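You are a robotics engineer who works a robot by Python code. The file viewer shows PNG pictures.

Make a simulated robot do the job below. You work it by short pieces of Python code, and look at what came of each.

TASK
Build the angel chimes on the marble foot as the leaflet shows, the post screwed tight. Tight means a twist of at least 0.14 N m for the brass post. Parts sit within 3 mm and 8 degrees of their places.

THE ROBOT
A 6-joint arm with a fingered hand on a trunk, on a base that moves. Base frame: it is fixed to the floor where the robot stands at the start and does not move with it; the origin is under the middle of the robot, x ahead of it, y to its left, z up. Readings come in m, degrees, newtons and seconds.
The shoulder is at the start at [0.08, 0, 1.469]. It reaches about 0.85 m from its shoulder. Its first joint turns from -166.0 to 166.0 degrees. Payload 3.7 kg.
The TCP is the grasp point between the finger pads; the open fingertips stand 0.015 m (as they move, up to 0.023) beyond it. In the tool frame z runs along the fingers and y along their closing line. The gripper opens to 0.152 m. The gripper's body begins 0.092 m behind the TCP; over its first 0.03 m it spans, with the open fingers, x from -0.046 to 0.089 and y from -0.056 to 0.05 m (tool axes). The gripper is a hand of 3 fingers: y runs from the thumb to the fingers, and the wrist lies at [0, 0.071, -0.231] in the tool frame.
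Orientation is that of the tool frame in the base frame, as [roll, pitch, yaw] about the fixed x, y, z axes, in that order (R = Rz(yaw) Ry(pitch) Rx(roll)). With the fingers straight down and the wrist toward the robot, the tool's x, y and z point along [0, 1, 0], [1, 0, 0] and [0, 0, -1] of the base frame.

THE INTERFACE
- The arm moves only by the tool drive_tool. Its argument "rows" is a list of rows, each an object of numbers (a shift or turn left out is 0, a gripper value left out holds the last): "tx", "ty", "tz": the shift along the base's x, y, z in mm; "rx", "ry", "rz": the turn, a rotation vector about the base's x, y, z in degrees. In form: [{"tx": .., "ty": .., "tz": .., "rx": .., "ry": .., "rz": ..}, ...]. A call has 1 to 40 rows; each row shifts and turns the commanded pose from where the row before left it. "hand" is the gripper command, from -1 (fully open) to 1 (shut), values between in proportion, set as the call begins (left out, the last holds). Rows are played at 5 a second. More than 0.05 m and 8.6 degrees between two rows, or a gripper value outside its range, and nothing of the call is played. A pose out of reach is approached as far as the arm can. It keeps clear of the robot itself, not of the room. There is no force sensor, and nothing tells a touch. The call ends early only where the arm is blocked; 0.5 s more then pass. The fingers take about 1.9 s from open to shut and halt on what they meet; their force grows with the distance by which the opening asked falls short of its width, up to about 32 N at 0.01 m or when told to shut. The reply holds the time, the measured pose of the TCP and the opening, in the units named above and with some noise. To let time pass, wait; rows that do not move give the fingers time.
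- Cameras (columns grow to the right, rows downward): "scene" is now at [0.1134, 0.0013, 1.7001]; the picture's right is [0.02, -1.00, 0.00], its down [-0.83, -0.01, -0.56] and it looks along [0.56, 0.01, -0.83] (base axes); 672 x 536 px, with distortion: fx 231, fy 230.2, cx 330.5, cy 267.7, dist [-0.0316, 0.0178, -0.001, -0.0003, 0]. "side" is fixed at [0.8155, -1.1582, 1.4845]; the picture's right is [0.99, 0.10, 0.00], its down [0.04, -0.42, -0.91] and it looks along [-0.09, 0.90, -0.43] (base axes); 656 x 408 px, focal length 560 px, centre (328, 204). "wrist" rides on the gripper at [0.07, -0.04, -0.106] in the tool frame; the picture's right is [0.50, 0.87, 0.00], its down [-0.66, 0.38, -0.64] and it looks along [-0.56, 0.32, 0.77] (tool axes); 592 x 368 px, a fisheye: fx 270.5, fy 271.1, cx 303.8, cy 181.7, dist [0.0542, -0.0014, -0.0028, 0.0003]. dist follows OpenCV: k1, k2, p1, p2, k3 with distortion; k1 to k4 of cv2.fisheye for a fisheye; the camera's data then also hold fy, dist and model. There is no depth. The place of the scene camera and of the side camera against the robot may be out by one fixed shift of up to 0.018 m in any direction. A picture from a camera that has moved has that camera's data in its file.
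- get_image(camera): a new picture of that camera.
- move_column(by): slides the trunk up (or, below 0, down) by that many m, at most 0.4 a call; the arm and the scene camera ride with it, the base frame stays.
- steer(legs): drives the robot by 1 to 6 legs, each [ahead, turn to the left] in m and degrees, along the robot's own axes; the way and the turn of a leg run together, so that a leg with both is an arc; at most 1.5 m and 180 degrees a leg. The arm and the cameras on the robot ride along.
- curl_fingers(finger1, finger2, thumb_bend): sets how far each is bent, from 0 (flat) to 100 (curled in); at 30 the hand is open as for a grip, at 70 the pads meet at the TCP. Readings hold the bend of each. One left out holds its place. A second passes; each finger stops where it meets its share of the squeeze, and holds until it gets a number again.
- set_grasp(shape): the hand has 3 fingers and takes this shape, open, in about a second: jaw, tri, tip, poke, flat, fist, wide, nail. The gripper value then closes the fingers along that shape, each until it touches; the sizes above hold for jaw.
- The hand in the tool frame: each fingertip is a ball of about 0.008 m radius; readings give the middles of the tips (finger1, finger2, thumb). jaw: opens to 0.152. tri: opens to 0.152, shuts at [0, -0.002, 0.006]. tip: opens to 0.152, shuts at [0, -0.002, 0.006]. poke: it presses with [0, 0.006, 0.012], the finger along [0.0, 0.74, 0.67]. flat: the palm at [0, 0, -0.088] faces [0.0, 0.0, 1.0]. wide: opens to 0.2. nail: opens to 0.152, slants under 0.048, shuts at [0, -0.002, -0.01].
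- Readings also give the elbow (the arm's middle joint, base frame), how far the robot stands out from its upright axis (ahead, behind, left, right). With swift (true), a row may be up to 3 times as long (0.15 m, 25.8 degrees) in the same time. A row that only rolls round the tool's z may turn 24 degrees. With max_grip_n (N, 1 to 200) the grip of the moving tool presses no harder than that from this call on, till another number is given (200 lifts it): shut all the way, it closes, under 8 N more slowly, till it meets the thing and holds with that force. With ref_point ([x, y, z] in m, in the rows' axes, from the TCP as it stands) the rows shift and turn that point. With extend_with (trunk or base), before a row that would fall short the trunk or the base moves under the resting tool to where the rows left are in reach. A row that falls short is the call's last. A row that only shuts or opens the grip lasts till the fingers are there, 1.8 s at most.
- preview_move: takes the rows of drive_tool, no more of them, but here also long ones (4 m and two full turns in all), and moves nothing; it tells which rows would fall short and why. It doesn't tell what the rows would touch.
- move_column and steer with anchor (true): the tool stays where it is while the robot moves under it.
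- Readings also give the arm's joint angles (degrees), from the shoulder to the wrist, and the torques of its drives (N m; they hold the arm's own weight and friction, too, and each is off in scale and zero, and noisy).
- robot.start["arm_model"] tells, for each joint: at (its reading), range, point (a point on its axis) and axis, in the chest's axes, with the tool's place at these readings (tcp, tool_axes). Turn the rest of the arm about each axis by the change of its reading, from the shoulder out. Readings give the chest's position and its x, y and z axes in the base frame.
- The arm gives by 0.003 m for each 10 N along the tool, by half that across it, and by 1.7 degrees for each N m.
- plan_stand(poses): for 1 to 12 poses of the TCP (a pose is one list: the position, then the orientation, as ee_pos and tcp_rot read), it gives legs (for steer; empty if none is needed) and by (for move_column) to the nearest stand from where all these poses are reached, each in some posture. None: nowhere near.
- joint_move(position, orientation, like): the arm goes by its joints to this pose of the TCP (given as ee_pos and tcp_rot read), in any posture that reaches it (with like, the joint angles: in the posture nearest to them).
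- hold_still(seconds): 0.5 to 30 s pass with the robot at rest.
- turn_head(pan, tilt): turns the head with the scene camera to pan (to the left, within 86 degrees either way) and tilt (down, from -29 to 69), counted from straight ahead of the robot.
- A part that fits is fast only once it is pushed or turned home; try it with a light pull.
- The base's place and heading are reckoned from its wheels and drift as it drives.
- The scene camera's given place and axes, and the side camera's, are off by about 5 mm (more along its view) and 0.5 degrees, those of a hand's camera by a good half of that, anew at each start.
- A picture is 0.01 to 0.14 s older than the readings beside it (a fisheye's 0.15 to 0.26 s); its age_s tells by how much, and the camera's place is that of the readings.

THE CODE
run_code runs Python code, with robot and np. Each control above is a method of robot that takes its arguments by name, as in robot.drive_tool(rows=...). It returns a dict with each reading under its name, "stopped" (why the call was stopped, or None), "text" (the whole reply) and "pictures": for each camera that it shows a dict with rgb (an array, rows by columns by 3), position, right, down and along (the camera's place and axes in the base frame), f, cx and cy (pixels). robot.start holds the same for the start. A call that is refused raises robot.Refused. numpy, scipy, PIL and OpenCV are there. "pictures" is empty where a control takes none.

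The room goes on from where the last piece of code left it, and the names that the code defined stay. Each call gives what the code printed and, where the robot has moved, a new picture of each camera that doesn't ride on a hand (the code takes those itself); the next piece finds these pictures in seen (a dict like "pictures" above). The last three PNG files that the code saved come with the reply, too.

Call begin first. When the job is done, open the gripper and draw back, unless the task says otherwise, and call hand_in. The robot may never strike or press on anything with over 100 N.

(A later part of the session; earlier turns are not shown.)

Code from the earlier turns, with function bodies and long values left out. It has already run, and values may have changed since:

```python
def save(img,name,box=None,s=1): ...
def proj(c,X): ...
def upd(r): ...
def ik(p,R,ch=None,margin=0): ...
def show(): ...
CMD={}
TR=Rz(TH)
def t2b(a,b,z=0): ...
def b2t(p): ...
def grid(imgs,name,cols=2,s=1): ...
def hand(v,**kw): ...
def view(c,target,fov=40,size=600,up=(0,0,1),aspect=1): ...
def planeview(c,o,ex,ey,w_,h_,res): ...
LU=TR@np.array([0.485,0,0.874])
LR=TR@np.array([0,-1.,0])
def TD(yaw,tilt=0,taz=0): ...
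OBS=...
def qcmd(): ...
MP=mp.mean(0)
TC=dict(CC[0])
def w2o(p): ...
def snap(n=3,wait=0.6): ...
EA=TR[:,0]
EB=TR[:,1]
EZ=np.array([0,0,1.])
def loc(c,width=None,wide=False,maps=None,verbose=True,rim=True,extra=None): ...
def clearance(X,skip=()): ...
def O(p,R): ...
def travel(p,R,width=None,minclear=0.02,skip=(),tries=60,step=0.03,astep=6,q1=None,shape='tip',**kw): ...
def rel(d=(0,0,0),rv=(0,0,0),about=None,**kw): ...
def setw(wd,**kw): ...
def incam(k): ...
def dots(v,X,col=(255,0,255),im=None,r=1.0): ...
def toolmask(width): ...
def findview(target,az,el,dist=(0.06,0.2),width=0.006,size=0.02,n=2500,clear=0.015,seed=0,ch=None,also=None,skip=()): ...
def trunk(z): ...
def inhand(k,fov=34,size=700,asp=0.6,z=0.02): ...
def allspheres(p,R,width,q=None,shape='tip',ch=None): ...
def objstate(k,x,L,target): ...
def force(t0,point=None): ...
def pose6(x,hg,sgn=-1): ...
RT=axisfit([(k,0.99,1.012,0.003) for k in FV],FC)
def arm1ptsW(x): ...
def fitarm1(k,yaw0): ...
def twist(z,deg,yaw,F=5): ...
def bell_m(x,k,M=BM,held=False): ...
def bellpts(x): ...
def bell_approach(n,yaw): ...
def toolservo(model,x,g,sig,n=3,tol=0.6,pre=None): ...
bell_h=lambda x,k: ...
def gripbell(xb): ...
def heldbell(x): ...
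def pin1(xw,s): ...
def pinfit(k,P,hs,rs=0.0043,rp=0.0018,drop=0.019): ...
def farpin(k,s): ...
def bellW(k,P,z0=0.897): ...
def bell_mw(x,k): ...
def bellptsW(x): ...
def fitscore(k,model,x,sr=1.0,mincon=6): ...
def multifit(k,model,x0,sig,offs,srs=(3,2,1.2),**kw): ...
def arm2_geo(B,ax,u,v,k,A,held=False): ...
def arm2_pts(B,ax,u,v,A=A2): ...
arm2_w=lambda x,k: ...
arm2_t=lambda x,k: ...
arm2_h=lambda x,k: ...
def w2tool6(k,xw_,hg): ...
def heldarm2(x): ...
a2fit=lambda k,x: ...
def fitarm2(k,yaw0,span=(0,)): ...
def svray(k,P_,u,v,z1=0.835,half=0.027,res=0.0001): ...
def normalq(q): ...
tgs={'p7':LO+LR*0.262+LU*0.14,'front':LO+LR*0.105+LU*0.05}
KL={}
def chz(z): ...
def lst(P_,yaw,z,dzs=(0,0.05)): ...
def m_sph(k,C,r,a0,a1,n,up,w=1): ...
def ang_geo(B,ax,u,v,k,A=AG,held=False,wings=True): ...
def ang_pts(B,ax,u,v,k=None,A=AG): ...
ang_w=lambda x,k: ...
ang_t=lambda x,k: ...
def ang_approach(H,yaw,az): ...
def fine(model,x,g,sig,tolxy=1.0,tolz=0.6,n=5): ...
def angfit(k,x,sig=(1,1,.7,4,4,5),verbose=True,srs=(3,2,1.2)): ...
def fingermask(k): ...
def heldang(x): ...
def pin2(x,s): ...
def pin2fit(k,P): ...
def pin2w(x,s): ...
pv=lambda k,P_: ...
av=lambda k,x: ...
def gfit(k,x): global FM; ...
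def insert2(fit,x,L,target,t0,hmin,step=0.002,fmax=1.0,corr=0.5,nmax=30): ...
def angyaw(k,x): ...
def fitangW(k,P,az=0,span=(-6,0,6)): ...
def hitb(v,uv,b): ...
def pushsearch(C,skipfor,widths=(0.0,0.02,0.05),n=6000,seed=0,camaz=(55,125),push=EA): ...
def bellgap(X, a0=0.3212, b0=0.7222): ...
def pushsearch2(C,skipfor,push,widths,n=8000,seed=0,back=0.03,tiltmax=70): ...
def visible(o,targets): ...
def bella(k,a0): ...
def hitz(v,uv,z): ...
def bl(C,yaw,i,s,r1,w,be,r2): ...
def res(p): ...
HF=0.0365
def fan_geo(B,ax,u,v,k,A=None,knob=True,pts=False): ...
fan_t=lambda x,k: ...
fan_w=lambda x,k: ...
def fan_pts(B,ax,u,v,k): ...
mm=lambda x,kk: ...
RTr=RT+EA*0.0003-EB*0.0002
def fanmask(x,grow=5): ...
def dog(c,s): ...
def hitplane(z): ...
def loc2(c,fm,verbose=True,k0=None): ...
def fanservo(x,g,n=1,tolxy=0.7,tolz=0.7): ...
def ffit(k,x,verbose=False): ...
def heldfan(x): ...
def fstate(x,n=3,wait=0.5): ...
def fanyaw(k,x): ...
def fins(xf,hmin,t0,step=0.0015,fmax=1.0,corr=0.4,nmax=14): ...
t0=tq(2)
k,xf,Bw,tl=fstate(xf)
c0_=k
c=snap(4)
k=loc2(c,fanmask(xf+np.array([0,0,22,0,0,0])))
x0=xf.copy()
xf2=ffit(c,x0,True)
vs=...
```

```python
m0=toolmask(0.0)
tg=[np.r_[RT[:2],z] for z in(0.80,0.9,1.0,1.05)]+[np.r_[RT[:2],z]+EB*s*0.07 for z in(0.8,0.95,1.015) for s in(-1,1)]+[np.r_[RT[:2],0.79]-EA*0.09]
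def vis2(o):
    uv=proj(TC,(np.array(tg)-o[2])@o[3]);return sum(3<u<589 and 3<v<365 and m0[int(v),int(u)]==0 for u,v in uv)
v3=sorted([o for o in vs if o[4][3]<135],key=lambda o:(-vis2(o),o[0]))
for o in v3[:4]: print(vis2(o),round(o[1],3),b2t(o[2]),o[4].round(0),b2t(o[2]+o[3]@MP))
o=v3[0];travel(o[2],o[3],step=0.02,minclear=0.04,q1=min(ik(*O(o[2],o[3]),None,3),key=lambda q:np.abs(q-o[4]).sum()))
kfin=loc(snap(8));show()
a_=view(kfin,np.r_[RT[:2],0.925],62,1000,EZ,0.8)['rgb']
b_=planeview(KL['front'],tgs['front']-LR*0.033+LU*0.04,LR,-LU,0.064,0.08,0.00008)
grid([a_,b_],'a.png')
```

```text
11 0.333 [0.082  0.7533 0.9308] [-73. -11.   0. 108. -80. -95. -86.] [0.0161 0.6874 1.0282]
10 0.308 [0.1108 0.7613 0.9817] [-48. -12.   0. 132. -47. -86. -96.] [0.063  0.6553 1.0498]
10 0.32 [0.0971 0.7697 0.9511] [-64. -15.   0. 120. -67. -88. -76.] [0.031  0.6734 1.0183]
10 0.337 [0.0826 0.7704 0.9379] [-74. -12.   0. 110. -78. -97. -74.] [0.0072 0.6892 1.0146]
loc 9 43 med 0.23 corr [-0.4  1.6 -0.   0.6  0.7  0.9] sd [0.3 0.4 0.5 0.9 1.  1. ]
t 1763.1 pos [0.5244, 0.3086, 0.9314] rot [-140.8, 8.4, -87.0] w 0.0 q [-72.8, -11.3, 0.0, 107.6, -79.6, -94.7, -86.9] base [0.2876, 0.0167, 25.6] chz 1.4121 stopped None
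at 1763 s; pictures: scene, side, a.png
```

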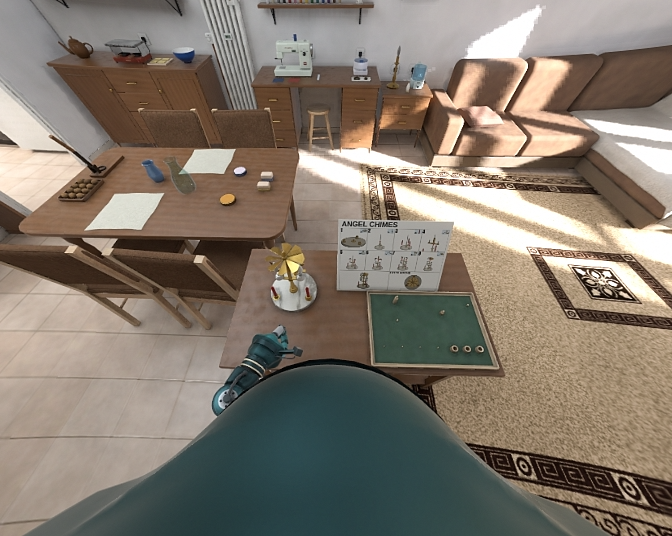

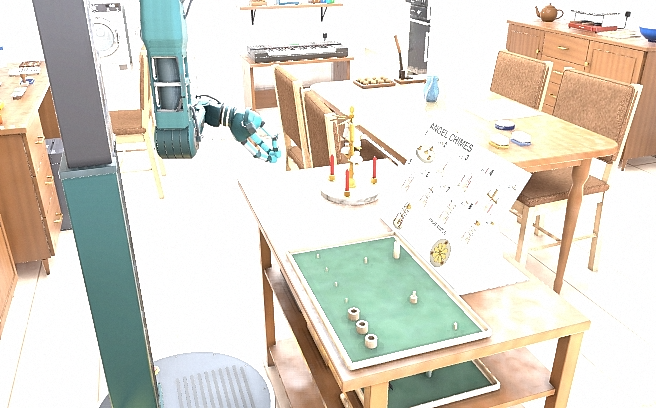

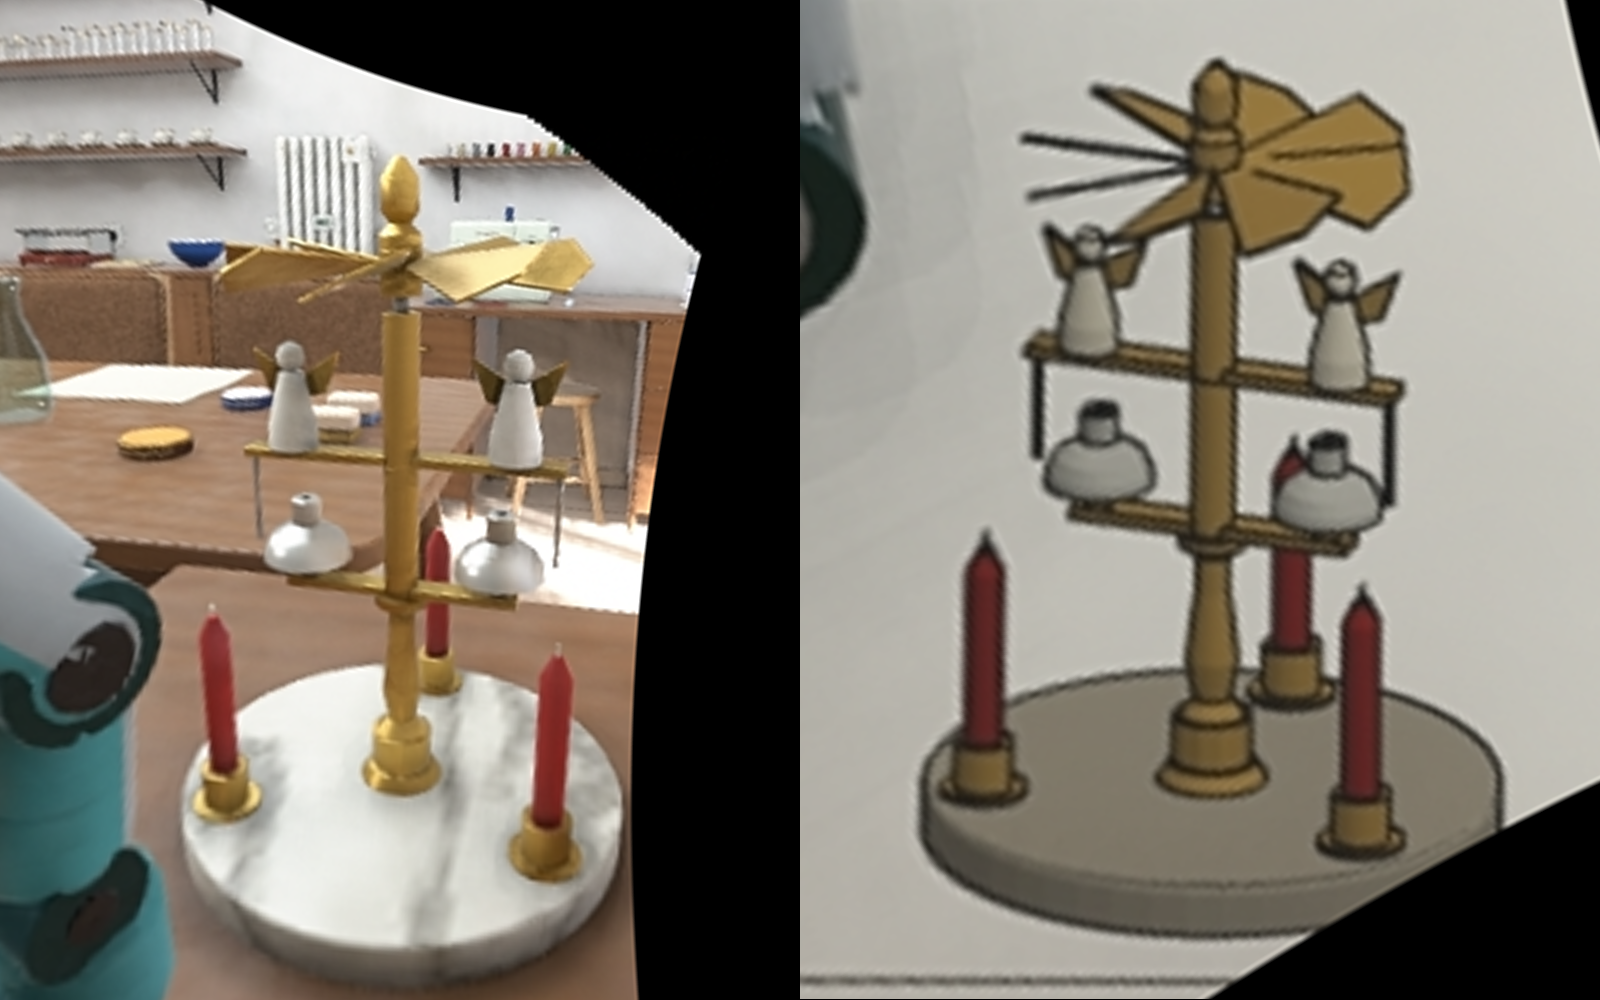

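```python
c1=kfin['raw'];upd(robot.hold_still(seconds=15));c2=snap(8)
k2=loc(c2,verbose=False)
A_=view(kfin,np.r_[RT[:2],0.925],56,800,EZ,0.7)['rgb'].astype(int);B_=view(k2,np.r_[RT[:2],0.925],56,800,EZ,0.7)['rgb'].astype(int)
grid([B_.astype(np.uint8),np.clip(np.abs(A_-B_)*4,0,255).astype(np.uint8)],'a.png')
pe=t2b(0.06,0.52,1.0);Re=TD(-150);qe=[q for q in ik(*O(pe,Re),None,3) if normalq(q)]
print(qe,clearance(allspheres(*O(pe,Re),0.152)))
travel(pe,Re,step=0.025,minclear=0.05,q1=qe[0]);hand(-1);show()
print(clearance(allspheres(CMD['p'],CMD['R'],0.152,qcmd())))
```

```text
[array([   2.7269,   -7.016 ,    0.    ,  142.4689,  -34.6008, -107.7276, -141.5826])] (np.float64(0.1889999999999994), 'tray')
t 1782.7 pos [0.6036, 0.0902, 0.9998] rot [179.9, -0.3, -124.7] w 0.151 q [2.1, -6.7, 0.0, 142.1, -35.0, -107.9, -141.6] base [0.2876, 0.0167, 25.6] chz 1.4118 stopped None
(np.float64(0.1889999999999994), 'tray')
at 1783 s; pictures: scene, side, a.png
```

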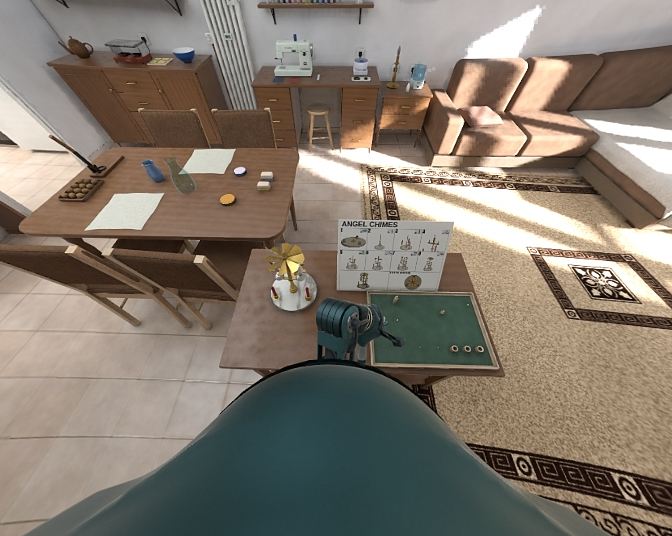

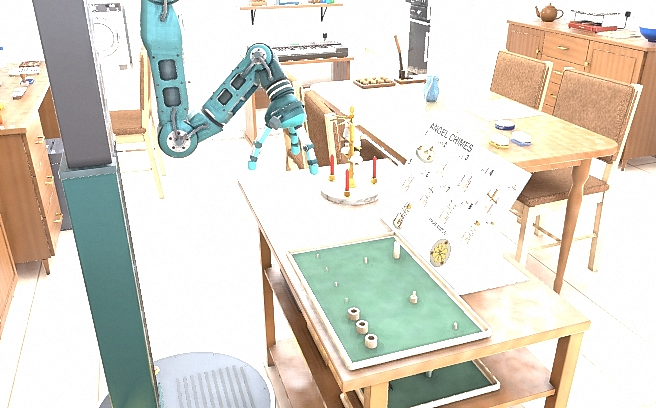

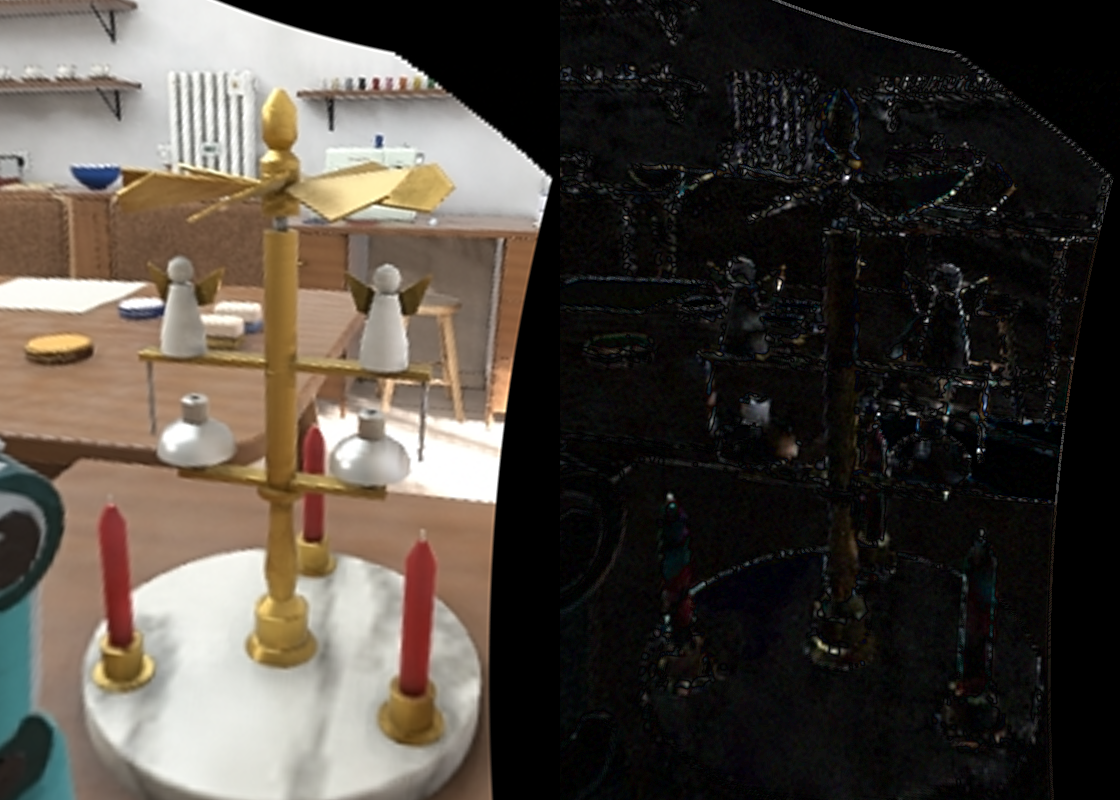

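Request:
hand_in()

```text
Handed in.
```

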